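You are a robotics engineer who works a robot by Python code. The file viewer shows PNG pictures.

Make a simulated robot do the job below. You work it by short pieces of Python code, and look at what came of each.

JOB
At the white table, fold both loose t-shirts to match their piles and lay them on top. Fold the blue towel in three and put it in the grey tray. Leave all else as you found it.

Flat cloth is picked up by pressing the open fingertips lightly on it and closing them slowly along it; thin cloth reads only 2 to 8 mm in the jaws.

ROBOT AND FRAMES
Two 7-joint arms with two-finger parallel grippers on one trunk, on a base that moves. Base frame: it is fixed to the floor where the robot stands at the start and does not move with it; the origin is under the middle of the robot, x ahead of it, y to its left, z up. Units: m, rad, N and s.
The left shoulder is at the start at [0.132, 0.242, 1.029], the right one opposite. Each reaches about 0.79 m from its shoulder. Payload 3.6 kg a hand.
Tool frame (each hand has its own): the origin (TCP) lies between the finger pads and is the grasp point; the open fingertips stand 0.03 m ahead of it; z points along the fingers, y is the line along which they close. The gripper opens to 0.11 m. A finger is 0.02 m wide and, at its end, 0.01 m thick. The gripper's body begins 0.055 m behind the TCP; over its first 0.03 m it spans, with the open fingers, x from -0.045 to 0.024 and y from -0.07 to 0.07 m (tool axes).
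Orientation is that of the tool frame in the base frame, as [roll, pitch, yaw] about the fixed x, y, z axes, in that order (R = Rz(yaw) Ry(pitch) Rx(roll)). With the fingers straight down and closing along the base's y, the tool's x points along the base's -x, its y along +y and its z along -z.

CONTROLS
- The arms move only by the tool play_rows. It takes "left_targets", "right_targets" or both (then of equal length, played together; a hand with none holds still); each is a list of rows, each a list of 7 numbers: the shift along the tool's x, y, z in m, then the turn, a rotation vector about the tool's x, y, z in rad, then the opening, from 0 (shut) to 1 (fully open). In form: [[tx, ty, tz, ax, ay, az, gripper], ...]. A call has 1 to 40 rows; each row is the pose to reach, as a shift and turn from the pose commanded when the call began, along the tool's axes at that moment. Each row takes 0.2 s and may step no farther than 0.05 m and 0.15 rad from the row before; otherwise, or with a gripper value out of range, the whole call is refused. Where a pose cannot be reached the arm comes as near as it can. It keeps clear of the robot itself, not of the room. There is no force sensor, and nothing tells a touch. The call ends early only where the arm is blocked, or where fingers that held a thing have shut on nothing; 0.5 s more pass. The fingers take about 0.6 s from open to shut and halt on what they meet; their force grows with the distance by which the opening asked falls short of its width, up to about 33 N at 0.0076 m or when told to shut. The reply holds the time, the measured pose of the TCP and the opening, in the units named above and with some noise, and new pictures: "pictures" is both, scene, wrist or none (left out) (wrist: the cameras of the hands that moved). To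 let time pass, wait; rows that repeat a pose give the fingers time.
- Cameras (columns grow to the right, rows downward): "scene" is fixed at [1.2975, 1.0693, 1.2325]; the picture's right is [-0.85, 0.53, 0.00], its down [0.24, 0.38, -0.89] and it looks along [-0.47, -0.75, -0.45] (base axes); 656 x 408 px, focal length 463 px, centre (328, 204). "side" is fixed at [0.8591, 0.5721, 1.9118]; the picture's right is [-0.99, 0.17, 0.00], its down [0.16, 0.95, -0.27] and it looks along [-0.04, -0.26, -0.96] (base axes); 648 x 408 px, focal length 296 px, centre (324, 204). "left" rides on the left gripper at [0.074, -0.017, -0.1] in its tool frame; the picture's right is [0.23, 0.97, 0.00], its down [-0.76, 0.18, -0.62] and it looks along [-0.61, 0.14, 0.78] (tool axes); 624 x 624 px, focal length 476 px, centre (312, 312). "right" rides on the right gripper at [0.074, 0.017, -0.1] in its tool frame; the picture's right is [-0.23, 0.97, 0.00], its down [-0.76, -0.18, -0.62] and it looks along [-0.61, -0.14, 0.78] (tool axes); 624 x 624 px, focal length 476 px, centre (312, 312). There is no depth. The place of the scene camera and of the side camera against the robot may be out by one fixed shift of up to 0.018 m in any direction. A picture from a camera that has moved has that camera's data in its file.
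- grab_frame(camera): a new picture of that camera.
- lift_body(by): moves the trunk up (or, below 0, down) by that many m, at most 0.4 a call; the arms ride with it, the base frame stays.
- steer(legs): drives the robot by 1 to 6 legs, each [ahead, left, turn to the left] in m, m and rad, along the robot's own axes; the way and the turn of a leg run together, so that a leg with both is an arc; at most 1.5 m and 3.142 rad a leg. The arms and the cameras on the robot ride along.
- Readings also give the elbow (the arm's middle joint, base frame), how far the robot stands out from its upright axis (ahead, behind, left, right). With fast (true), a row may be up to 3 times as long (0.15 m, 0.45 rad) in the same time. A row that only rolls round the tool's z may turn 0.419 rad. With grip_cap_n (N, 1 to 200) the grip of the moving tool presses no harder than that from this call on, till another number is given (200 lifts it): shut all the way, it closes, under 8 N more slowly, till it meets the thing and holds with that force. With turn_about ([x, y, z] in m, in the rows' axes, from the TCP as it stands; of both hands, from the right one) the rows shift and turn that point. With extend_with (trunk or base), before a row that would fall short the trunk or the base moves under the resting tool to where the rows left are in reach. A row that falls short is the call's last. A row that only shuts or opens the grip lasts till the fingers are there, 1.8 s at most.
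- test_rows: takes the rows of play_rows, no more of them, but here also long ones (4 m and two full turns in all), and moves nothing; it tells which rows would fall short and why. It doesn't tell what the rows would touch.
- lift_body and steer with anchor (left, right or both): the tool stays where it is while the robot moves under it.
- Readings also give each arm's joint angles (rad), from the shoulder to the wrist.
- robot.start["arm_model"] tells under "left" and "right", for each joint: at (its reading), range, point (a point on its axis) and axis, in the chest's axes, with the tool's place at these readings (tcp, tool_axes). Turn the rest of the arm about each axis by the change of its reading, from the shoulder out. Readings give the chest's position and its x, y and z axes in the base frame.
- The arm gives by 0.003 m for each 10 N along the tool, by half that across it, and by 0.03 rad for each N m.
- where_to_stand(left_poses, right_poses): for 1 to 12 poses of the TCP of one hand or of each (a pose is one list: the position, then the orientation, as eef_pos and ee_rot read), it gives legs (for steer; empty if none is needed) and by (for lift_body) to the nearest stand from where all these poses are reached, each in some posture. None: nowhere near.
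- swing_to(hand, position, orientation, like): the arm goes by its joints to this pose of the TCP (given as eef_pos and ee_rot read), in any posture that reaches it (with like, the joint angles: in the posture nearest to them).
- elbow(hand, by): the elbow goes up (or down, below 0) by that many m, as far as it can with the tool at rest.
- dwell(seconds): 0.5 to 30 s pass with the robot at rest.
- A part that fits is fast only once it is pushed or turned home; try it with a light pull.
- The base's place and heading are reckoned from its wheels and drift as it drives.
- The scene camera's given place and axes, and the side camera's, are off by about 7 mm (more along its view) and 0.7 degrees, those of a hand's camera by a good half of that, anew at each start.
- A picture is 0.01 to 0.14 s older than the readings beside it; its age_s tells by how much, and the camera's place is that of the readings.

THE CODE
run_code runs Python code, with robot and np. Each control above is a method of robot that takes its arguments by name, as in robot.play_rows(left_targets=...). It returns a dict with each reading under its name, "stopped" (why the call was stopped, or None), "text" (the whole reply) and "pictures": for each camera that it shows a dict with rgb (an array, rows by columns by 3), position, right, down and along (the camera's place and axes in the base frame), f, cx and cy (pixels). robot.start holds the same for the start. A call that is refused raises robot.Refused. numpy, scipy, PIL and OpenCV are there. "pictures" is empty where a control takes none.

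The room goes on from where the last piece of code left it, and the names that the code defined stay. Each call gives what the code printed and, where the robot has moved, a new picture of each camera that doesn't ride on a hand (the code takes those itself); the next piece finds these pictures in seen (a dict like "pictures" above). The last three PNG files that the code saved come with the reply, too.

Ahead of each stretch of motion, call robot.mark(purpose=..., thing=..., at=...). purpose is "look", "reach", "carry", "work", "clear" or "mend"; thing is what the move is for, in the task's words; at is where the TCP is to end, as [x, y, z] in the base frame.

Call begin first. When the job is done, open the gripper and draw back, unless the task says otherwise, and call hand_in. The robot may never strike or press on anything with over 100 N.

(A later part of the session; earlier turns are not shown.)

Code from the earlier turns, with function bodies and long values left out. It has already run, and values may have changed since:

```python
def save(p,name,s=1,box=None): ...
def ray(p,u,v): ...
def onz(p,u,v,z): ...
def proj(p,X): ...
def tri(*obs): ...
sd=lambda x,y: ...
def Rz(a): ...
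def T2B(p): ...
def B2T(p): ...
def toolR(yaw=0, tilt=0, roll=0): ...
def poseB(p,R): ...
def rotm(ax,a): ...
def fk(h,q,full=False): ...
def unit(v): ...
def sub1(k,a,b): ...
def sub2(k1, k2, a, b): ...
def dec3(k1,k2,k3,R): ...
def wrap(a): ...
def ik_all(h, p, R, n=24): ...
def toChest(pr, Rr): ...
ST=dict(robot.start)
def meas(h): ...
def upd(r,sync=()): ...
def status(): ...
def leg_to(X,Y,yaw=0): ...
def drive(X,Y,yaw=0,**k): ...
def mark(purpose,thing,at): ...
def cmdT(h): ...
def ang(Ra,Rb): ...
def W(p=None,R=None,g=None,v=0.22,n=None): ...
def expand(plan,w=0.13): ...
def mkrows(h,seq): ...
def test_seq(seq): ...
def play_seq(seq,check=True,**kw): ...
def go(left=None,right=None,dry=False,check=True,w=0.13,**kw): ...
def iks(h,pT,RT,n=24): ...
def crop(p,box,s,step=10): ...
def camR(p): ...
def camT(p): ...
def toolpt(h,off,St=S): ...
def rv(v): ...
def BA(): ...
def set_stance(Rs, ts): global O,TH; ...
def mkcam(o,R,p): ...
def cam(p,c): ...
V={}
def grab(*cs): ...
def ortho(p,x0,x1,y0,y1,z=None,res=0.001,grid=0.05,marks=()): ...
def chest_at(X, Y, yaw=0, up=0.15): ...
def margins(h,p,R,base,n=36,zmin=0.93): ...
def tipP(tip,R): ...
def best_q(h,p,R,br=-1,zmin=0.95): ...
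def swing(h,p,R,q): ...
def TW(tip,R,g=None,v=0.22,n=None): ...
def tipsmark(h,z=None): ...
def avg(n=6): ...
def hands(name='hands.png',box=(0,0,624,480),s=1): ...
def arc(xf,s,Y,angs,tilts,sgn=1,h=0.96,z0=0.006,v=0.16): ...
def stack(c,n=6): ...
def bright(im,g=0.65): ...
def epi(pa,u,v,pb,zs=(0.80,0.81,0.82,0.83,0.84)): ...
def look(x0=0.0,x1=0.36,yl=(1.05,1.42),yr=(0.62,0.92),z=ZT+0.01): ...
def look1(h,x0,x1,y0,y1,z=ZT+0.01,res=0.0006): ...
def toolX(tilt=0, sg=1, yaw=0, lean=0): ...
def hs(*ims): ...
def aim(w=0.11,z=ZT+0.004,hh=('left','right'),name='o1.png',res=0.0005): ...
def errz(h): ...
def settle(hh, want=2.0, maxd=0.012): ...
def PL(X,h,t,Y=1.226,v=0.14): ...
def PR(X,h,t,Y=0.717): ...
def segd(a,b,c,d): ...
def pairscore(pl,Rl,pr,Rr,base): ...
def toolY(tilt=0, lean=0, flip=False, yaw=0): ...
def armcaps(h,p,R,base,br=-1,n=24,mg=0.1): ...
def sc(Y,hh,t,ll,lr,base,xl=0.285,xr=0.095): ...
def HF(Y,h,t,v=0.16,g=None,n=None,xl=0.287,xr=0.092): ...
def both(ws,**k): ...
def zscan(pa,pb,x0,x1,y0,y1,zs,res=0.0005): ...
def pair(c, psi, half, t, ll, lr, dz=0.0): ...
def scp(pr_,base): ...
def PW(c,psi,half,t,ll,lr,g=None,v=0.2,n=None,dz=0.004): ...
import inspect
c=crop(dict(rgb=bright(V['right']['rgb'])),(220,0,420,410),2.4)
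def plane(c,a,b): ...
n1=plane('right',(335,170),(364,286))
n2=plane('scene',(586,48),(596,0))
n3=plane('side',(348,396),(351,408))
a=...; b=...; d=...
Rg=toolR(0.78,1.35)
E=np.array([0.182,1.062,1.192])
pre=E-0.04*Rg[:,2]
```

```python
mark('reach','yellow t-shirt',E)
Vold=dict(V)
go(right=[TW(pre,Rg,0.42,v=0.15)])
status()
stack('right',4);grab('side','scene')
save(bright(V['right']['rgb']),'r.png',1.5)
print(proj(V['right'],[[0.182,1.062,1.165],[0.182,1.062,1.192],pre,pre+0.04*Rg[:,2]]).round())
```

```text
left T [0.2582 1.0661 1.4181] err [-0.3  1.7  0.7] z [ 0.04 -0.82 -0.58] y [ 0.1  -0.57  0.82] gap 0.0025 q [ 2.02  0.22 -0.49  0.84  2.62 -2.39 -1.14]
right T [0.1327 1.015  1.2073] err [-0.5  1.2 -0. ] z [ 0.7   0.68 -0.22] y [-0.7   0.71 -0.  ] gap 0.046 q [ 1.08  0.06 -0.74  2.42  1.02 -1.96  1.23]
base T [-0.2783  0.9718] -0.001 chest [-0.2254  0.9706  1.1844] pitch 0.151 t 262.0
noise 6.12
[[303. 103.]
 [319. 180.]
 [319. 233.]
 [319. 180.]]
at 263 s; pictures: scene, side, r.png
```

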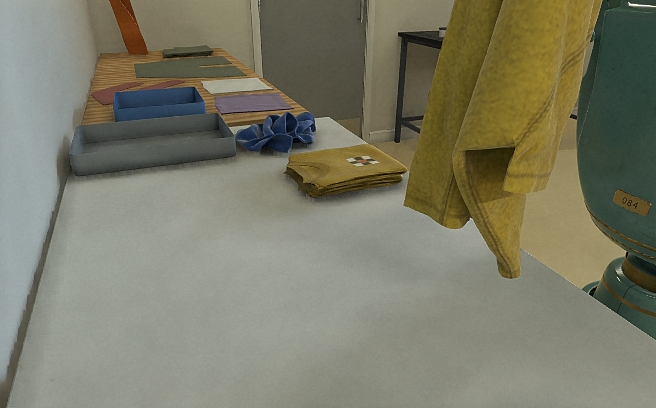

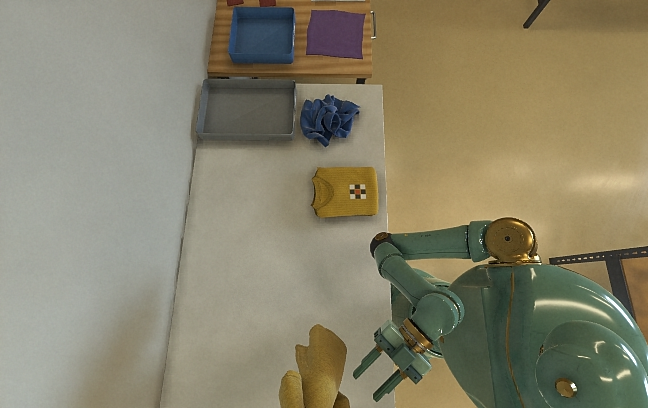

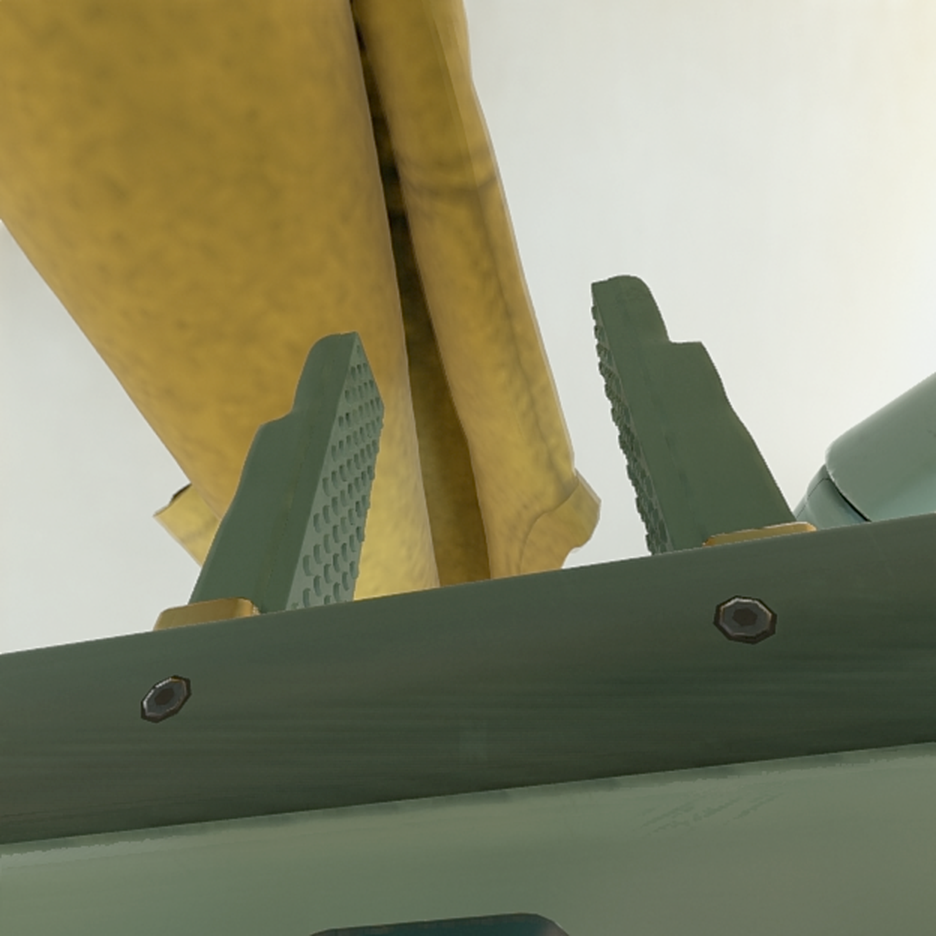

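```python
print(tri((V['right'],325,122),(Vold['right'],331,170)))
print(tri((V['right'],385,316),(Vold['right'],364,287)))
print(tri((V['right'],401,336),(Vold['right'],376,301)))
def plane2(p,a,b):
    o,d1=ray(p,*a);_,d2=ray(p,*b);n=np.cross(d1,d2);return o,n/np.linalg.norm(n)
o,n=plane2(Vold['right'],(333,170),(293,164))
for uv in [(333,120),(325,122),(315,127),(300,128),(285,121),(270,113)]:
    oo,d=ray(V['right'],*uv);s=((o-oo)@n)/(d@n);print(uv,(oo+s*d).round(3))
a=crop(dict(rgb=bright(V['right']['rgb'])),(220,0,440,410),2.4)
b=crop(dict(rgb=bright(Vold['right']['rgb'])),(220,0,440,410),2.4)
save(np.concatenate([a,b],1),'c.png')
```

```text
(array([0.191 , 1.0786, 1.1745]), [0.0005, 0.0005])
(array([0.1887, 1.0916, 1.2693]), [0.0025, 0.0025])
(array([0.1823, 1.0941, 1.2819]), [0.0041, 0.0041])
(333, 120) [0.206 1.097 1.176]
(325, 122) [0.197 1.085 1.175]
(315, 127) [0.182 1.065 1.174]
(300, 128) [0.176 1.054 1.172]
(285, 121) [0.189 1.058 1.169]
(270, 113) [0.207 1.065 1.166]
at 263 s; pictures: c.png
```

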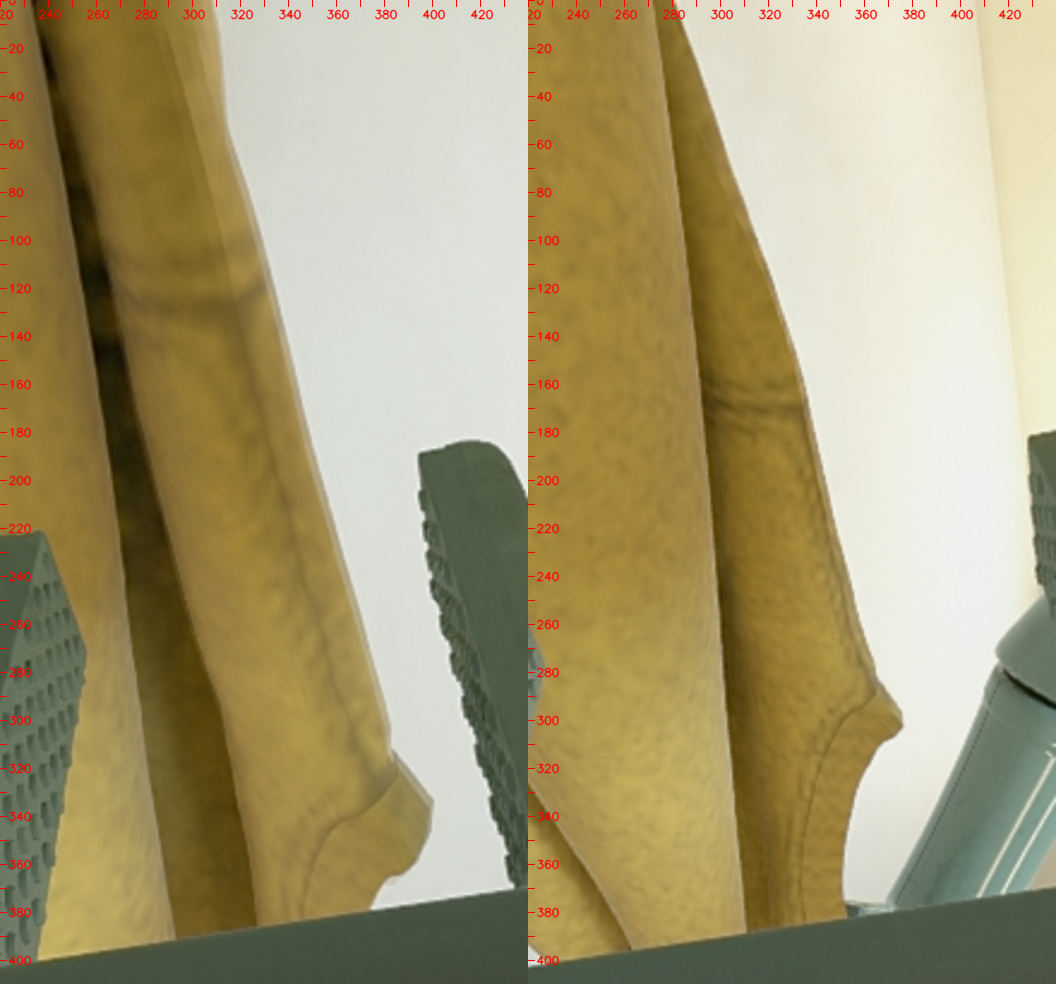

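```python
Rg=toolR(0.58,1.35)
E=np.array([0.191,1.081,1.205])
p1=E-0.022*Rg[:,2];p2=E+0.022*Rg[:,2]
go(right=[TW(p1,Rg,0.34,v=0.1),TW(p2,Rg,0.34,v=0.08)],dry=True)
mark('reach','yellow t-shirt',p2)
go(right=[TW(p1,Rg,0.34,v=0.1),TW(p2,Rg,0.34,v=0.08)])
stack('right',3)
save(bright(V['right']['rgb']),'r.png',1.5);status()
```

```text
6 rows; every row is in reach
noise 8.94
left T [0.2584 1.0661 1.418 ] err [-0.1  1.7  0.6] z [ 0.04 -0.82 -0.58] y [ 0.1  -0.57  0.82] gap 0.0025 q [ 2.02  0.22 -0.49  0.84  2.62 -2.39 -1.14]
right T [0.1844 1.0773 1.2069] err [0.  0.6 0.1] z [ 0.82  0.53 -0.22] y [-0.55  0.84 -0.  ] gap 0.037 q [ 1.18 -0.1  -0.91  2.11  0.72 -1.92  1.32]
base T [-0.2783  0.9718] -0.001 chest [-0.2252  0.9705  1.1844] pitch 0.151 t 264.9
at 267 s; pictures: scene, side, r.png
```

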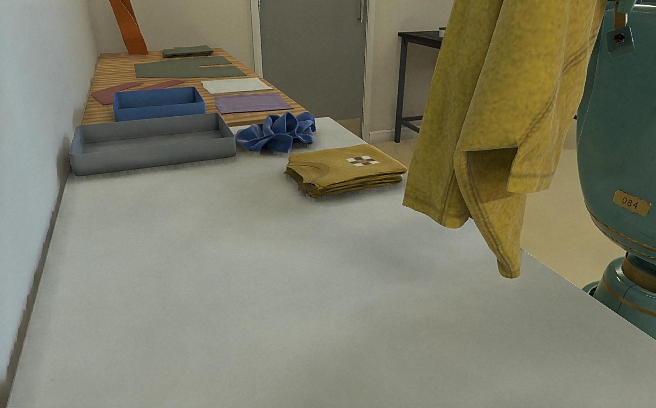

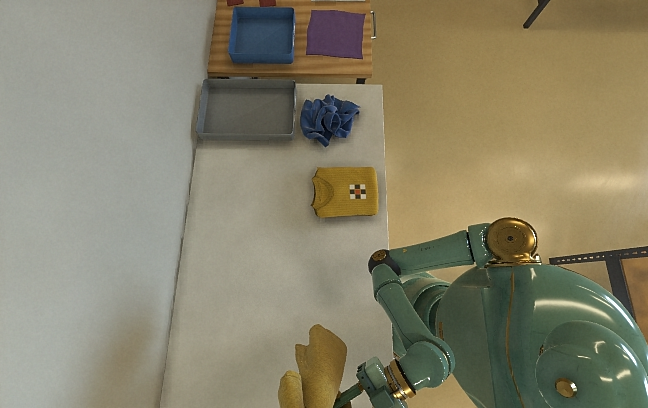

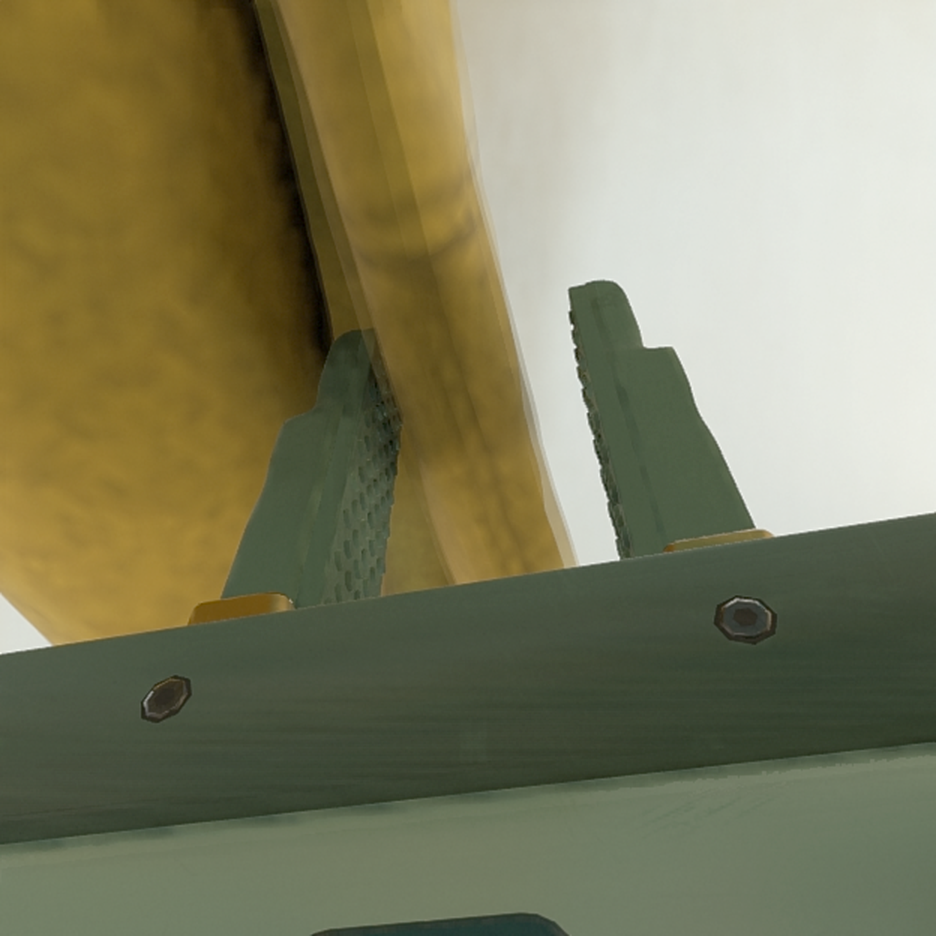

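```python
grab('right');save(bright(V['right']['rgb']),'r.png',1.5)
print(proj(V['right'],[[0.191,1.079,1.175],[0.191,1.082,1.205]]).round())
for uv in [(293,172),(290,165)]:
    p=onz(V['right'],*uv,1.175);print(p.round(3),'depth behind tip',((p2-p)@Rg[:,2]).round(3),'lat',((p-p2)@Rg[:,1]).round(3))
```

```text
[[288. 162.]
 [323. 270.]]
[0.176 1.072 1.175] depth behind tip 0.033 lat 0.001
[0.186 1.077 1.175] depth behind tip 0.022 lat -0.001
at 267 s; pictures: r.png
```

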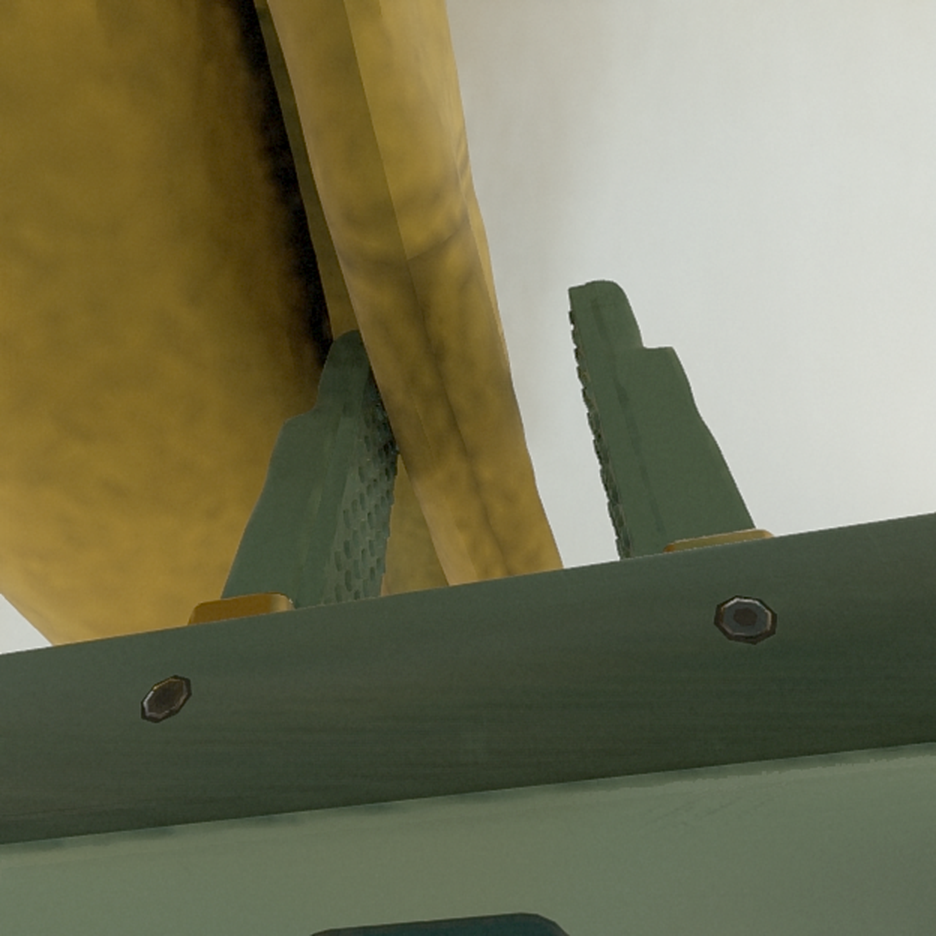

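```python
go(right=[W(g=0)])
status()
print({k:v for k,v in ST.items() if 'stand' in k or 'out' in k})
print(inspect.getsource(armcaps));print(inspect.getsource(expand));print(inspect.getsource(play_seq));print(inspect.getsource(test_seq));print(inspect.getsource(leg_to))
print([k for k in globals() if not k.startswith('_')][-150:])
```

```text
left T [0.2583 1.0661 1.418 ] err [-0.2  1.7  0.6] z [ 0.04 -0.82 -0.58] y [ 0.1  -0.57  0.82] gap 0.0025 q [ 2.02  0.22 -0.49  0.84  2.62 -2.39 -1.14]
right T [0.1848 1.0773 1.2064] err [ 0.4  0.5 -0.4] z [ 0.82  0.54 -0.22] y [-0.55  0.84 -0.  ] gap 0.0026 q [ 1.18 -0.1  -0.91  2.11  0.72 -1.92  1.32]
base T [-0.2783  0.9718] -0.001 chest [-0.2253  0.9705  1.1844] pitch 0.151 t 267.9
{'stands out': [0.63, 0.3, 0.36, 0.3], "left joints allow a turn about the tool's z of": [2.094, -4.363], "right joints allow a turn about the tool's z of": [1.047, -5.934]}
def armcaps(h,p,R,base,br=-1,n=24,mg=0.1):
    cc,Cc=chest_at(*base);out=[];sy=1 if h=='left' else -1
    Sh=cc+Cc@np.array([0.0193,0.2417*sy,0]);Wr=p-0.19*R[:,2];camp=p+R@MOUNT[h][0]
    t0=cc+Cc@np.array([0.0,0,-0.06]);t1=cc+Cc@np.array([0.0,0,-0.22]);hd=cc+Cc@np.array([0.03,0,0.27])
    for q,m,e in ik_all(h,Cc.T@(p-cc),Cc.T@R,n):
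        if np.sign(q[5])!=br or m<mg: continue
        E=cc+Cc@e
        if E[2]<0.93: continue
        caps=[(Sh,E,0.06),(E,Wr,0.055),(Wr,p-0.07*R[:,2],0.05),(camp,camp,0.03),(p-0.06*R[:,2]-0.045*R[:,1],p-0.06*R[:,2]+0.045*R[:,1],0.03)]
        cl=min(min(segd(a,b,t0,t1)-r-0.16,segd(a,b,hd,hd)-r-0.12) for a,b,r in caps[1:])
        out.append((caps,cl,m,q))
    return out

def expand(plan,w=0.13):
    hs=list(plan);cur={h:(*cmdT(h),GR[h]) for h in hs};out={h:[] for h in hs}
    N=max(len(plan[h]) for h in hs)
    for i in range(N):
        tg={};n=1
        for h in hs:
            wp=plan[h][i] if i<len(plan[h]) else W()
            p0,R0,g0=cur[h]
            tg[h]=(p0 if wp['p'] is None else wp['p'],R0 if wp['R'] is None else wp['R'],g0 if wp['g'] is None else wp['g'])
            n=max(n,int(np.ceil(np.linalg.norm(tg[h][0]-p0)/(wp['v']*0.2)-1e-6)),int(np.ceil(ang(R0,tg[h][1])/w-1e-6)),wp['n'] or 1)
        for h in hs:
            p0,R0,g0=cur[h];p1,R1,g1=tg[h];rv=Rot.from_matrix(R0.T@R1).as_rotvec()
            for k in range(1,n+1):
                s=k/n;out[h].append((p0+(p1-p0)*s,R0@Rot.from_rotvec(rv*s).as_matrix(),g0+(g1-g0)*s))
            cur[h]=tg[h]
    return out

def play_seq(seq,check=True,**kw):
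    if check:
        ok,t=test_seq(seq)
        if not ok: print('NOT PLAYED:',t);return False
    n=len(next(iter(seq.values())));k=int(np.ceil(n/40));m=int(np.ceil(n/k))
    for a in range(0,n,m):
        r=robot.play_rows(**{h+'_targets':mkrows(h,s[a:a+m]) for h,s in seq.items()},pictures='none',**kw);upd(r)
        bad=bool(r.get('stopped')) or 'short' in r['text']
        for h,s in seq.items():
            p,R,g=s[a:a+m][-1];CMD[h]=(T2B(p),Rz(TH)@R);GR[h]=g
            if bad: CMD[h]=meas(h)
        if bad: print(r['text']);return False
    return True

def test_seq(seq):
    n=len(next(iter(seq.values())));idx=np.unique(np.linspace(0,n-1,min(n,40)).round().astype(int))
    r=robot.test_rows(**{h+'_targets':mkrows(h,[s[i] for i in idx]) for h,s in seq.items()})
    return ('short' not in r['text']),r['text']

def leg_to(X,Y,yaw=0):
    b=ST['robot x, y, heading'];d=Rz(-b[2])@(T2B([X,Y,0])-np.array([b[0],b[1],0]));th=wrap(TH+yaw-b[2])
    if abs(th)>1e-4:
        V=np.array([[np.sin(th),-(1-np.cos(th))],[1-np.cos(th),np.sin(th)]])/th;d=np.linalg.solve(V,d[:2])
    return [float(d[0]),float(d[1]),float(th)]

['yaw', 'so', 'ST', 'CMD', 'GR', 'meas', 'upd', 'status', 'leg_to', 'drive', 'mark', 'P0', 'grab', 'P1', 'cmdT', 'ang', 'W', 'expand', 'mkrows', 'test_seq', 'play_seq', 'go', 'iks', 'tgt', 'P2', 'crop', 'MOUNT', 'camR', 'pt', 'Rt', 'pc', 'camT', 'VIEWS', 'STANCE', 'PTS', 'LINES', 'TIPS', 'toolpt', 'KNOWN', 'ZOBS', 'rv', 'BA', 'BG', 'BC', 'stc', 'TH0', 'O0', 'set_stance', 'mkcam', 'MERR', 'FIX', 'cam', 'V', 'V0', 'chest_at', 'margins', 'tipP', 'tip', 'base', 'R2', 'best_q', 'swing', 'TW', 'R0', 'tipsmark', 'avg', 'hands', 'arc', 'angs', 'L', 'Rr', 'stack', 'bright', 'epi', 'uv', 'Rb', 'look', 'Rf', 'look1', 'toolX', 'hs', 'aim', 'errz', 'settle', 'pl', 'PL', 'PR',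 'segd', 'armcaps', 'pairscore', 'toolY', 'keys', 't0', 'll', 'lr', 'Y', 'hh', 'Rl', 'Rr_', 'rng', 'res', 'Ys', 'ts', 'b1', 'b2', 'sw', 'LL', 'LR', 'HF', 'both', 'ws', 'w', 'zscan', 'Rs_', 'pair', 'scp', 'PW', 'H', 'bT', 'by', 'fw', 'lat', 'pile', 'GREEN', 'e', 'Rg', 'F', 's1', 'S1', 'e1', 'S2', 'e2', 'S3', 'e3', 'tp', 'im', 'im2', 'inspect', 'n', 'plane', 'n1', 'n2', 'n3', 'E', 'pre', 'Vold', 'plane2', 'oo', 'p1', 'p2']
at 268 s; pictures: scene, side
```

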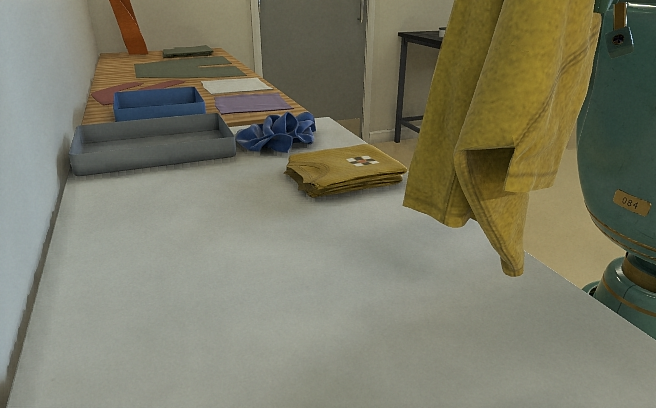

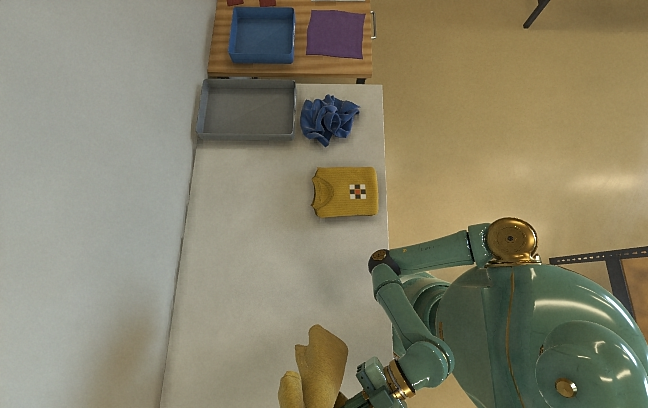

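```python
import time
t0=time.time()
XC=0.275
def laykeys(Y0=0.72,psi=-np.pi/2):
    return [((XC,Y0,1.30),psi,0.125),((XC,Y0+0.23,1.06),psi,0.125),((XC,Y0+0.46,0.825),psi,0.125)]
res=[]
for yaw in(-0.6,-0.9,-1.2):
  for Xb in(-0.26,-0.32):
    for Yb in(1.05,1.2,1.35,1.5):
      for dz in(0.15,0.0):
        row=[]
        for (c,psi,half),ts in zip(laykeys(),[(0.9,1.25),(0.7,1.0),(0.8,1.05)]):
            row.append(max((round(scp(pair(c,psi,half,t,-0.2,0.0),(Xb,Yb,yaw,dz)),3),t) for t in ts))
        print(yaw,Xb,Yb,dz,row)
      if time.time()-t0>100: break
print(time.time()-t0)
```

```text
-0.6 -0.26 1.05 0.15 [(np.float64(0.021), 0.9), (-1, 1.0), (-1, 1.05)]
-0.6 -0.26 1.05 0.0 [(-1, 1.25), (-1, 1.0), (-1, 1.05)]
-0.6 -0.26 1.2 0.15 [(-1, 1.25), (np.float64(0.031), 0.7), (-1, 1.05)]
-0.6 -0.26 1.2 0.0 [(-1, 1.25), (-1, 1.0), (-1, 1.05)]
-0.6 -0.26 1.35 0.15 [(-1, 1.25), (np.float64(0.07), 1.0), (-1, 1.05)]
-0.6 -0.26 1.35 0.0 [(-1, 1.25), (np.float64(0.042), 0.7), (-1, 1.05)]
-0.6 -0.26 1.5 0.15 [(-1, 1.25), (-1, 1.0), (np.float64(0.052), 0.8)]
-0.6 -0.26 1.5 0.0 [(-1, 1.25), (-1, 1.0), (np.float64(0.056), 0.8)]
-0.6 -0.32 1.05 0.15 [(-1, 1.25), (-1, 1.0), (-1, 1.05)]
-0.6 -0.32 1.05 0.0 [(-1, 1.25), (-1, 1.0), (-1, 1.05)]
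-0.6 -0.32 1.2 0.15 [(-1, 1.25), (-1, 1.0), (-1, 1.05)]
-0.6 -0.32 1.2 0.0 [(-1, 1.25), (-1, 1.0), (-1, 1.05)]
-0.6 -0.32 1.35 0.15 [(-1, 1.25), (-1, 1.0), (-1, 1.05)]
-0.6 -0.32 1.35 0.0 [(-1, 1.25), (np.float64(0.053), 1.0), (-1, 1.05)]
-0.6 -0.32 1.5 0.15 [(-1, 1.25), (-1, 1.0), (-1, 1.05)]
-0.6 -0.32 1.5 0.0 [(-1, 1.25), (-1, 1.0), (np.float64(0.036), 0.8)]
-0.9 -0.26 1.05 0.15 [(-1, 1.25), (-1, 1.0), (-1, 1.05)]
-0.9 -0.26 1.05 0.0 [(-1, 1.25), (-1, 1.0), (-1, 1.05)]
-0.9 -0.26 1.2 0.15 [(-1, 1.25), (-1, 1.0), (-1, 1.05)]
-0.9 -0.26 1.2 0.0 [(-1, 1.25), (-1, 1.0), (-1, 1.05)]
-0.9 -0.26 1.35 0.15 [(-1, 1.25), (-1, 1.0), (-1, 1.05)]
-0.9 -0.26 1.35 0.0 [(-1, 1.25), (-1, 1.0), (-1, 1.05)]
-0.9 -0.26 1.5 0.15 [(-1, 1.25), (-1, 1.0), (-1, 1.05)]
-0.9 -0.26 1.5 0.0 [(-1, 1.25), (np.float64(0.049), 1.0), (-1, 1.05)]
-0.9 -0.32 1.05 0.15 [(-1, 1.25), (-1, 1.0), (-1, 1.05)]
-0.9 -0.32 1.05 0.0 [(-1, 1.25), (-1, 1.0), (-1, 1.05)]
-0.9 -0.32 1.2 0.15 [(-1, 1.25), (-1, 1.0), (-1, 1.05)]
-0.9 -0.32 1.2 0.0 [(-1, 1.25), (-1, 1.0), (-1, 1.05)]
-0.9 -0.32 1.35 0.15 [(-1, 1.25), (-1, 1.0), (-1, 1.05)]
-0.9 -0.32 1.35 0.0 [(-1, 1.25), (-1, 1.0), (-1, 1.05)]
-0.9 -0.32 1.5 0.15 [(-1, 1.25), (-1, 1.0), (-1, 1.05)]
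-0.9 -0.32 1.5 0.0 [(-1, 1.25), (-1, 1.0), (-1, 1.05)]
-1.2 -0.26 1.05 0.15 [(-1, 1.25), (-1, 1.0), (-1, 1.05)]
-1.2 -0.26 1.05 0.0 [(-1, 1.25), (-1, 1.0), (-1, 1.05)]
-1.2 -0.26 1.2 0.15 [(-1, 1.25), (-1, 1.0), (-1, 1.05)]
-1.2 -0.26 1.2 0.0 [(-1, 1.25), (-1, 1.0), (-1, 1.05)]
-1.2 -0.26 1.35 0.15 [(-1, 1.25), (-1, 1.0), (-1, 1.05)]
-1.2 -0.26 1.35 0.0 [(-1, 1.25), (-1, 1.0), (-1, 1.05)]
-1.2 -0.26 1.5 0.15 [(-1, 1.25), (-1, 1.0), (-1, 1.05)]
-1.2 -0.26 1.5 0.0 [(-1, 1.25), (-1, 1.0), (-1, 1.05)]
-1.2 -0.32 1.05 0.15 [(-1, 1.25), (-1, 1.0), (-1, 1.05)]
-1.2 -0.32 1.05 0.0 [(-1, 1.25), (-1, 1.0), (-1, 1.05)]
-1.2 -0.32 1.2 0.15 [(-1, 1.25), (-1, 1.0), (-1, 1.05)]
-1.2 -0.32 1.2 0.0 [(-1, 1.25), (-1, 1.0), (-1, 1.05)]
-1.2 -0.32 1.35 0.15 [(-1, 1.25), (-1, 1.0), (-1, 1.05)]
-1.2 -0.32 1.35 0.0 [(-1, 1.25), (-1, 1.0), (-1, 1.05)]
-1.2 -0.32 1.5 0.15 [(-1, 1.25), (-1, 1.0), (-1, 1.05)]
-1.2 -0.32 1.5 0.0 [(-1, 1.25), (-1, 1.0), (-1, 1.05)]
4.112900018692017
at 268 s; pictures: none, as the robot has not moved
```

```python
t0=time.time()
XC=0.27
def best_t(c,base,ll,lr,ts): return max((round(float(scp(pair(c,-np.pi/2,0.125,t,ll,lr),base)),3),t) for t in ts)
for (ll,lr) in[(-0.4,0.15),(-0.45,0.35)]:
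 for yaw in(-0.3,-0.5,-0.7):
  for dz in (0.15,0.3):
    print('ll,lr',ll,lr,'yaw',yaw,'up',dz)
    for z in(1.30,1.06,0.825):
        if dz==0.3 and z<1: continue
        print('   z',z,[(dy,)+best_t((XC,1.0-dy,z),(-0.27,1.0,yaw,dz),ll,lr,(0.5,0.8,1.1)) for dy in(0.0,0.1,0.2,0.3,0.4,0.5)])
print(time.time()-t0)
```

```text
ll,lr -0.4 0.15 yaw -0.3 up 0.15
   z 1.3 [(0.0, -1.0, 1.1), (0.1, -1.0, 1.1), (0.2, -1.0, 1.1), (0.3, 0.03, 1.1), (0.4, -1.0, 1.1), (0.5, -1.0, 1.1)]
   z 1.06 [(0.0, -1.0, 1.1), (0.1, 0.054, 0.5), (0.2, 0.063, 0.5), (0.3, 0.057, 1.1), (0.4, -1.0, 1.1), (0.5, -1.0, 1.1)]
   z 0.825 [(0.0, -1.0, 1.1), (0.1, 0.053, 0.5), (0.2, 0.055, 0.8), (0.3, -1.0, 1.1), (0.4, -1.0, 1.1), (0.5, -1.0, 1.1)]
ll,lr -0.4 0.15 yaw -0.3 up 0.3
   z 1.3 [(0.0, -1.0, 1.1), (0.1, 0.039, 0.5), (0.2, 0.034, 0.8), (0.3, -1.0, 1.1), (0.4, -1.0, 1.1), (0.5, -1.0, 1.1)]
   z 1.06 [(0.0, -1.0, 1.1), (0.1, 0.037, 0.5), (0.2, 0.026, 1.1), (0.3, -1.0, 1.1), (0.4, -1.0, 1.1), (0.5, -1.0, 1.1)]
ll,lr -0.4 0.15 yaw -0.5 up 0.15
   z 1.3 [(0.0, -1.0, 1.1), (0.1, -1.0, 1.1), (0.2, -1.0, 1.1), (0.3, 0.038, 1.1), (0.4, -1.0, 1.1), (0.5, -1.0, 1.1)]
   z 1.06 [(0.0, -1.0, 1.1), (0.1, -1.0, 1.1), (0.2, 0.065, 0.5), (0.3, 0.074, 0.8), (0.4, 0.063, 1.1), (0.5, -1.0, 1.1)]
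   z 0.825 [(0.0, -1.0, 1.1), (0.1, -1.0, 1.1), (0.2, 0.063, 0.5), (0.3, 0.063, 0.8), (0.4, -1.0, 1.1), (0.5, -1.0, 1.1)]
ll,lr -0.4 0.15 yaw -0.5 up 0.3
   z 1.3 [(0.0, -1.0, 1.1), (0.1, -1.0, 1.1), (0.2, 0.056, 0.5), (0.3, 0.049, 1.1), (0.4, -1.0, 1.1), (0.5, -1.0, 1.1)]
   z 1.06 [(0.0, -1.0, 1.1), (0.1, -1.0, 1.1), (0.2, 0.056, 0.5), (0.3, 0.042, 1.1), (0.4, -1.0, 1.1), (0.5, -1.0, 1.1)]
ll,lr -0.4 0.15 yaw -0.7 up 0.15
   z 1.3 [(0.0, -1.0, 1.1), (0.1, -1.0, 1.1), (0.2, -1.0, 1.1), (0.3, 0.031, 0.5), (0.4, 0.057, 1.1), (0.5, -1.0, 1.1)]
   z 1.06 [(0.0, -1.0, 1.1), (0.1, -1.0, 1.1), (0.2, -1.0, 1.1), (0.3, 0.065, 0.5), (0.4, 0.078, 0.8), (0.5, 0.059, 1.1)]
   z 0.825 [(0.0, -1.0, 1.1), (0.1, -1.0, 1.1), (0.2, -1.0, 1.1), (0.3, 0.06, 0.5), (0.4, 0.063, 0.8), (0.5, -1.0, 1.1)]
ll,lr -0.4 0.15 yaw -0.7 up 0.3
   z 1.3 [(0.0, -1.0, 1.1), (0.1, -1.0, 1.1), (0.2, -1.0, 1.1), (0.3, 0.048, 0.5), (0.4, 0.059, 1.1), (0.5, -1.0, 1.1)]
   z 1.06 [(0.0, -1.0, 1.1), (0.1, -1.0, 1.1), (0.2, -1.0, 1.1), (0.3, 0.054, 0.5), (0.4, 0.037, 1.1), (0.5, -1.0, 1.1)]
ll,lr -0.45 0.35 yaw -0.3 up 0.15
   z 1.3 [(0.0, -1.0, 1.1), (0.1, -1.0, 1.1), (0.2, 0.01, 0.8), (0.3, 0.052, 1.1), (0.4, -1.0, 1.1), (0.5, -1.0, 1.1)]
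   z 1.06 [(0.0, -1.0, 1.1), (0.1, 0.062, 0.5), (0.2, 0.096, 0.5), (0.3, 0.083, 0.8), (0.4, -1.0, 1.1), (0.5, -1.0, 1.1)]
   z 0.825 [(0.0, -1.0, 1.1), (0.1, 0.064, 0.5), (0.2, 0.089, 0.5), (0.3, -1.0, 1.1), (0.4, -1.0, 1.1), (0.5, -1.0, 1.1)]
ll,lr -0.45 0.35 yaw -0.3 up 0.3
   z 1.3 [(0.0, -1.0, 1.1), (0.1, 0.064, 0.5), (0.2, 0.068, 0.8), (0.3, 0.04, 1.1), (0.4, -1.0, 1.1), (0.5, -1.0, 1.1)]
   z 1.06 [(0.0, -1.0, 1.1), (0.1, 0.065, 0.5), (0.2, 0.062, 0.8), (0.3, -1.0, 1.1), (0.4, -1.0, 1.1), (0.5, -1.0, 1.1)]
ll,lr -0.45 0.35 yaw -0.5 up 0.15
   z 1.3 [(0.0, -1.0, 1.1), (0.1, -1.0, 1.1), (0.2, 0.033, 0.5), (0.3, 0.056, 0.8), (0.4, 0.061, 1.1), (0.5, -1.0, 1.1)]
   z 1.06 [(0.0, -1.0, 1.1), (0.1, 0.021, 0.5), (0.2, 0.08, 0.5), (0.3, 0.102, 0.5), (0.4, 0.085, 1.1), (0.5, -1.0, 1.1)]
   z 0.825 [(0.0, -1.0, 1.1), (0.1, 0.024, 0.5), (0.2, 0.081, 0.5), (0.3, 0.099, 0.8), (0.4, -1.0, 1.1), (0.5, -1.0, 1.1)]
ll,lr -0.45 0.35 yaw -0.5 up 0.3
   z 1.3 [(0.0, -1.0, 1.1), (0.1, 0.023, 0.5), (0.2, 0.079, 0.5), (0.3, 0.081, 0.8), (0.4, -1.0, 1.1), (0.5, -1.0, 1.1)]
   z 1.06 [(0.0, -1.0, 1.1), (0.1, 0.024, 0.5), (0.2, 0.081, 0.5), (0.3, 0.074, 0.8), (0.4, -1.0, 1.1), (0.5, -1.0, 1.1)]
ll,lr -0.45 0.35 yaw -0.7 up 0.15
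   z 1.3 [(0.0, -1.0, 1.1), (0.1, -1.0, 1.1), (0.2, 0.014, 0.5), (0.3, 0.064, 0.5), (0.4, 0.091, 0.8), (0.5, -1.0, 1.1)]
   z 1.06 [(0.0, -1.0, 1.1), (0.1, -1.0, 1.1), (0.2, 0.036, 0.5), (0.3, 0.087, 0.5), (0.4, 0.108, 0.8), (0.5, 0.095, 1.1)]
   z 0.825 [(0.0, -1.0, 1.1), (0.1, -1.0, 1.1), (0.2, 0.038, 0.5), (0.3, 0.085, 0.5), (0.4, 0.099, 0.8), (0.5, -1.0, 1.1)]
ll,lr -0.45 0.35 yaw -0.7 up 0.3
   z 1.3 [(0.0, -1.0, 1.1), (0.1, -1.0, 1.1), (0.2, 0.036, 0.5), (0.3, 0.079, 0.5), (0.4, 0.088, 1.1), (0.5, -1.0, 1.1)]
   z 1.06 [(0.0, -1.0, 1.1), (0.1, -1.0, 1.1), (0.2, 0.037, 0.5), (0.3, 0.081, 0.5), (0.4, 0.076, 1.1), (0.5, -1.0, 1.1)]
10.505074739456177
at 268 s; pictures: none, as the robot has not moved
```

```python
YW=-0.55;XB=-0.26;ll,lr=-0.45,0.3
for z in(1.30,1.08,0.825):
  for t in(0.6,0.8,0.95,1.1):
    print(z,t,[(dy,round(float(scp(pair((XC,1.0-dy,z),-np.pi/2,0.125,t,ll,lr),(XB,1.0,YW,0.15))),3)) for dy in(0.15,0.2,0.25,0.3,0.35,0.4,0.45)])
rel=Rz(-YW)@np.array([XC-XB,-0.40,0]);c0=np.array([-0.2783,0.9718,1.35])+rel;print(c0)
ws=[PW(c0,-np.pi/2-YW,0.12,1.1,ll,lr,v=0.15)]
seq=expand({'left':[w[0] for w in ws],'right':[w[1] for w in ws]})
for i in range(0,len(seq['left']),2):
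    a,b=seq['left'][i],seq['right'][i]
    print(i,np.round(pairscore(a[0],a[1],b[0],b[1],(-0.2783,0.9718,0,0.15)),3),round(np.linalg.norm(a[0]+0.03*a[1][:,2]-b[0]-0.03*b[1][:,2]),3))
both(ws,dry=True)
```

```text
1.3 0.6 [(0.15, -1.0), (0.2, 0.016), (0.25, 0.039), (0.3, 0.061), (0.35, -1.0), (0.4, -1.0), (0.45, -1.0)]
1.3 0.8 [(0.15, -1.0), (0.2, -0.01), (0.25, 0.017), (0.3, 0.048), (0.35, 0.078), (0.4, -1.0), (0.45, -1.0)]
1.3 0.95 [(0.15, -1.0), (0.2, -0.014), (0.25, 0.013), (0.3, 0.042), (0.35, 0.071), (0.4, 0.056), (0.45, -1.0)]
1.3 1.1 [(0.15, -1.0), (0.2, -1.0), (0.25, -0.012), (0.3, 0.032), (0.35, 0.05), (0.4, 0.07), (0.45, -1.0)]
1.08 0.6 [(0.15, 0.029), (0.2, 0.058), (0.25, 0.087), (0.3, 0.1), (0.35, 0.096), (0.4, 0.062), (0.45, -1.0)]
1.08 0.8 [(0.15, -1.0), (0.2, 0.037), (0.25, 0.06), (0.3, 0.088), (0.35, 0.1), (0.4, 0.092), (0.45, -1.0)]
1.08 0.95 [(0.15, -1.0), (0.2, -1.0), (0.25, 0.046), (0.3, 0.075), (0.35, 0.091), (0.4, 0.096), (0.45, 0.066)]
1.08 1.1 [(0.15, -1.0), (0.2, -1.0), (0.25, 0.02), (0.3, 0.048), (0.35, 0.076), (0.4, 0.091), (0.45, 0.086)]
0.825 0.6 [(0.15, 0.032), (0.2, 0.059), (0.25, 0.086), (0.3, 0.096), (0.35, 0.083), (0.4, -1.0), (0.45, -1.0)]
0.825 0.8 [(0.15, -1.0), (0.2, 0.039), (0.25, 0.061), (0.3, 0.089), (0.35, 0.088), (0.4, -1.0), (0.45, -1.0)]
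0.825 0.95 [(0.15, -1.0), (0.2, 0.025), (0.25, 0.048), (0.3, 0.072), (0.35, 0.089), (0.4, -1.0), (0.45, -1.0)]
0.825 1.1 [(0.15, -1.0), (0.2, -1.0), (0.25, 0.039), (0.3, 0.051), (0.35, 0.081), (0.4, -1.0), (0.45, -1.0)]
[0.3826 0.9078 1.35  ]
0 [0.08  0.092 0.219 0.083 0.4   0.429] 0.199
2 [0.06  0.08  0.206 0.06  0.386 0.507] 0.178
4 [0.052 0.094 0.204 0.052 0.353 0.62 ] 0.168
6 [0.059 0.1   0.2   0.059 0.314 0.619] 0.173
8 [0.072 0.107 0.205 0.072 0.43  0.506] 0.192
10 [0.08  0.083 0.18  0.08  0.426 0.439] 0.222
12 rows; every row is in reach
at 269 s; pictures: scene, side
```

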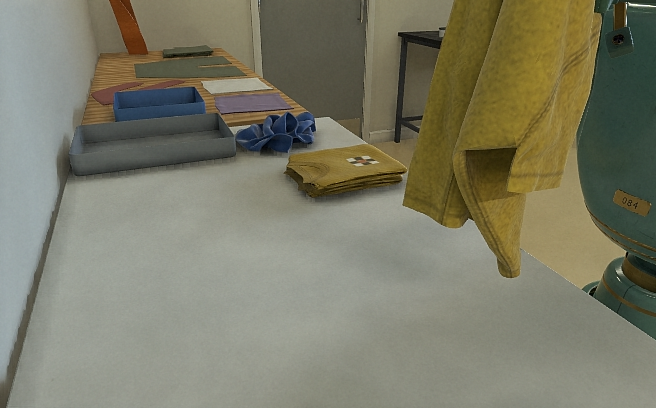

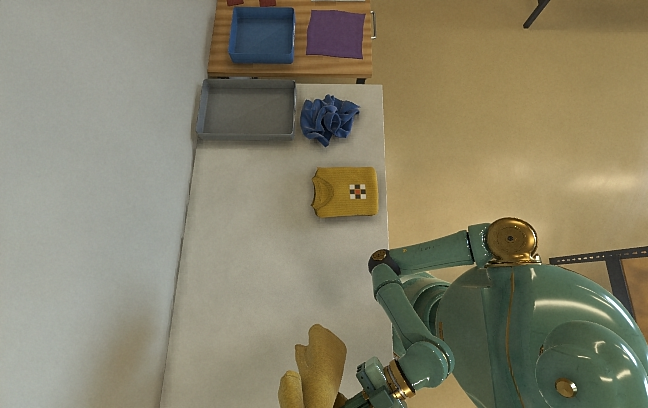

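```python
rel=Rz(-YW)@np.array([XC-XB,-0.385,0]);c0=np.array([-0.2783,0.9718,1.35])+rel
ws=[PW(c0,-np.pi/2-YW,0.12,1.0,ll,lr,v=0.15)]
mark('work','yellow t-shirt',c0)
both(ws);status()
grab('left','right','side','scene')
save(np.concatenate([bright(V['left']['rgb']),bright(V['right']['rgb'])],1),'h.png')
save(crop(dict(rgb=V['side']['rgb']),(150,150,450,408),3.5,20),'s.png')
```

```text
left T [0.453  0.9965 1.3691] err [-0.9  0.7  0.5] z [ 0.77 -0.42 -0.49] y [ 0.28 -0.46  0.84] gap 0.0025 q [ 2.06 -0.1  -0.68  0.42  1.31 -1.35 -1.51]
right T [0.2521 0.8741 1.3652] err [-0.1  0.3 -0.3] z [ 0.68 -0.53 -0.51] y [-0.28  0.46 -0.84] gap 0.0025 q [ 2.44  0.15 -1.58  1.39  2.36 -2.72  1.38]
base T [-0.2783  0.9718] -0.001 chest [-0.2252  0.9704  1.1847] pitch 0.15 t 272.5
at 275 s; pictures: scene, side, h.png, s.png
```

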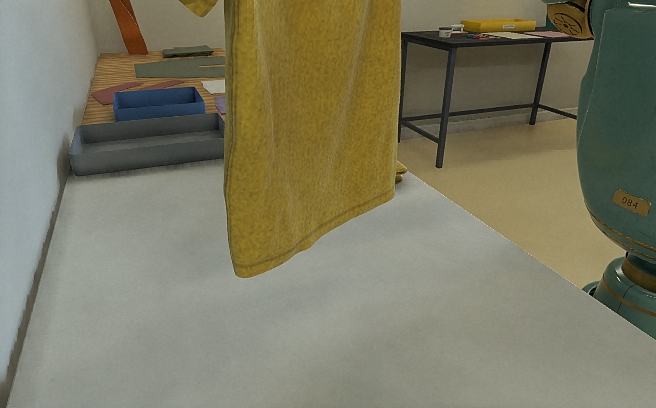

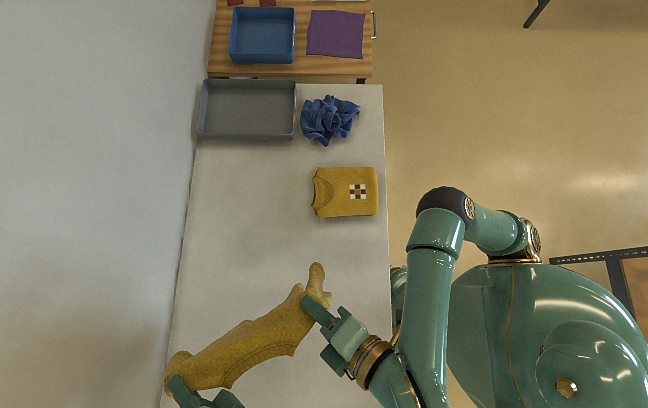

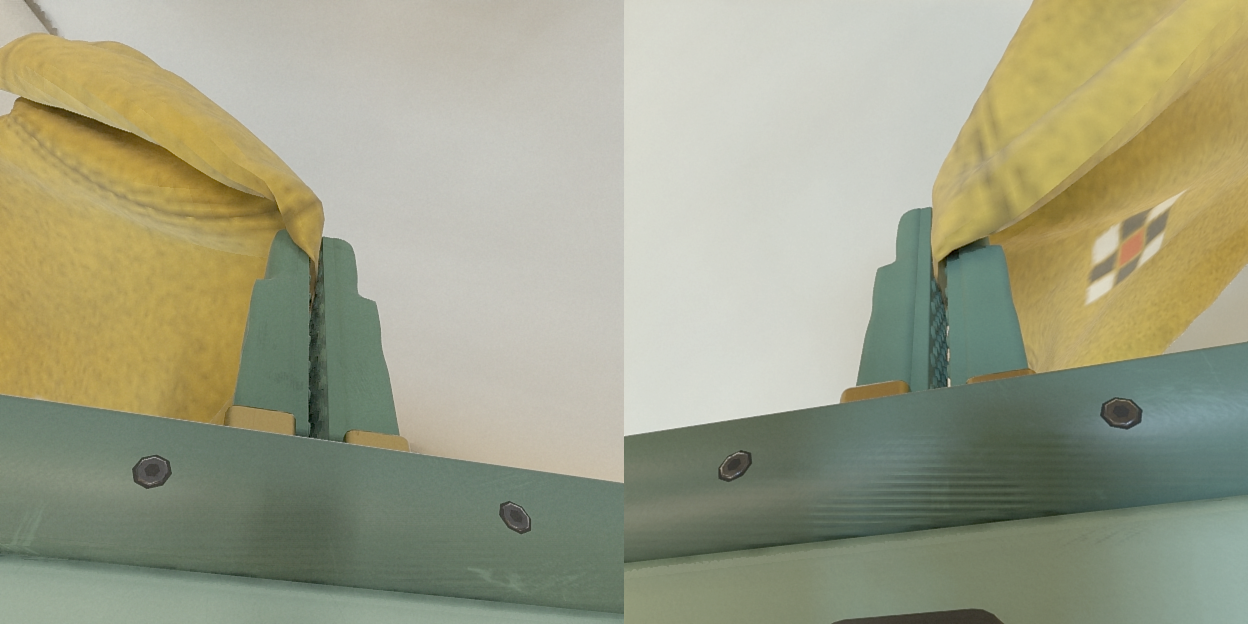

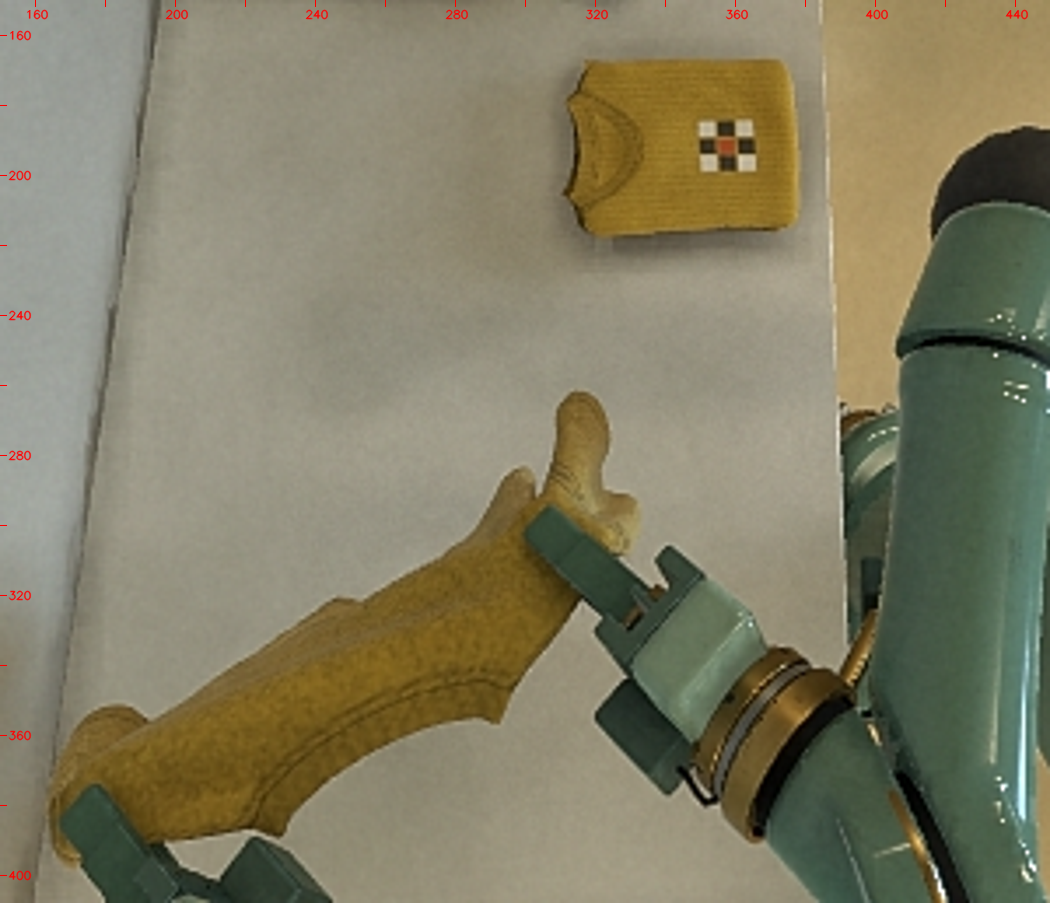

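```python
psi=-np.pi/2-YW;nrm=np.array([np.cos(psi),np.sin(psi),0]);latv=np.array([-np.sin(psi),np.cos(psi),0])
for uv in[(240,277),(320,238),(395,198)]:
    o,d=ray(V['scene'],*uv)
    for off in(0,0.02):
        s=((c0+off*nrm-o)@nrm)/(d@nrm);p=o+s*d;print(uv,off,p.round(3),'lat',((p-c0)@latv).round(3),proj(V['side'],p).round())
# logo
o,d=ray(V['right'],1132-624,247)
for off in(0,0.02):
    s=((c0+off*nrm-o)@nrm)/(d@nrm);p=o+s*d;print('logo',p.round(3),((p-c0)@latv).round(3))
for uv in[(292,357),(231,388)]:
    p=onz(V['side'],*uv,1.365);print('collar',p.round(3),((p-c0)@latv).round(3),((p-c0)@nrm).round(3))
```

```text
(240, 277) 0 [0.514 1.006 0.946] lat 0.163 [230. 347.]
(240, 277) 0.02 [0.509 0.98  0.928] lat 0.146 [234. 336.]
(320, 238) 0 [0.4   0.936 0.928] lat 0.029 [271. 321.]
(320, 238) 0.02 [0.388 0.905 0.909] lat 0.003 [277. 310.]
(395, 198) 0 [0.235 0.835 0.909] lat -0.164 [326. 288.]
(395, 198) 0.02 [0.212 0.797 0.889] lat -0.204 [333. 276.]
logo [0.35  0.906 1.253] -0.029
logo [0.397 0.911 1.223] 0.013
collar [0.288 0.94  1.365] -0.064 -0.062
collar [0.383 0.985 1.365] 0.041 -0.051
at 275 s; pictures: none, as the robot has not moved
```

```python
mark('carry','yellow t-shirt',(XC,0.715,1.35))
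r=drive(XB,1.105,YW);print(r['stopped']);status()
def tipT(h): p,R=cmdT(h);return p+0.03*R[:,2]
print(tipT('left'),tipT('right'))
grab('side','scene')
ws=[PW((XC+0.005,0.715,1.265),-np.pi/2,0.122,1.0,ll,lr,v=0.2),PW((XC+0.005,0.765,1.215),-np.pi/2,0.122,0.95,ll,lr,v=0.18),PW((XC+0.005,0.915,1.07),-np.pi/2,0.122,0.75,ll,lr,v=0.18)]
both(ws,dry=True)
```

```text
None
left T [0.3784 0.746  1.369 ] err [0. 0. 0.] z [ 0.44 -0.76 -0.49] y [ 0.   -0.54  0.84] gap 0.0025 q [ 2.06 -0.1  -0.68  0.42  1.31 -1.35 -1.51]
right T [0.1436 0.7454 1.3657] err [0. 0. 0.] z [ 0.3  -0.8  -0.52] y [-0.    0.54 -0.84] gap 0.0026 q [ 2.44  0.14 -1.59  1.38  2.36 -2.72  1.38]
base T [-0.2625  1.1064] -0.545 chest [-0.215   1.0752  1.1847] pitch 0.15 t 277.0
[0.3916 0.7233 1.3544] [0.1526 0.7213 1.3502]
11 rows; every row is in reach
at 279 s; pictures: scene, side
```

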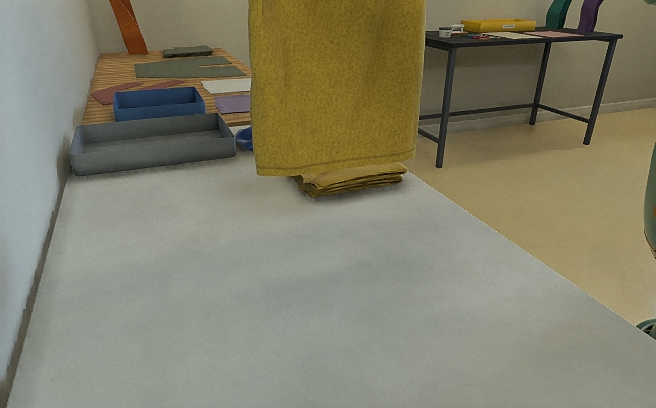

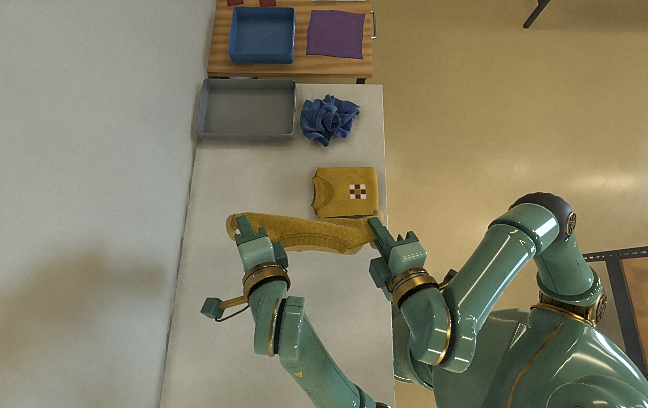

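```python
for uv in[(257,175),(335,170),(415,159)]:
    o,d=ray(V['scene'],*uv);p=o+d*(0.71-o[1])/d[1];print(p.round(3))
XL=XC+0.008
ws=[PW((XL,0.712,1.268),-np.pi/2,0.122,1.0,ll,lr,v=0.2),PW((XL,0.76,1.222),-np.pi/2,0.122,0.95,ll,lr,v=0.16),PW((XL,0.915,1.072),-np.pi/2,0.122,0.78,ll,lr,v=0.18)]
mark('work','yellow t-shirt',(XL,0.915,1.07))
print(both(ws));status()
```

```text
[0.421 0.71  0.929]
[0.283 0.71  0.917]
[0.122 0.71  0.915]
True
left T [0.3872 0.9351 1.0955] err [0.4 1.  0.3] z [ 0.43 -0.63 -0.64] y [ 0.   -0.71  0.7 ] gap 0.0025 q [ 1.22  0.65 -0.73  1.72  1.36 -1.53 -1.2 ]
right T [0.1479 0.9353 1.0923] err [ 0.8  0.  -0.1] z [ 0.3  -0.67 -0.68] y [ 0.01  0.71 -0.71] gap 0.0026 q [ 2.23 -0.3  -1.85  1.58  2.29 -2.21  1.87]
base T [-0.2626  1.1062] -0.545 chest [-0.2148  1.0754  1.1852] pitch 0.15 t 282.9
at 283 s; pictures: scene, side
```

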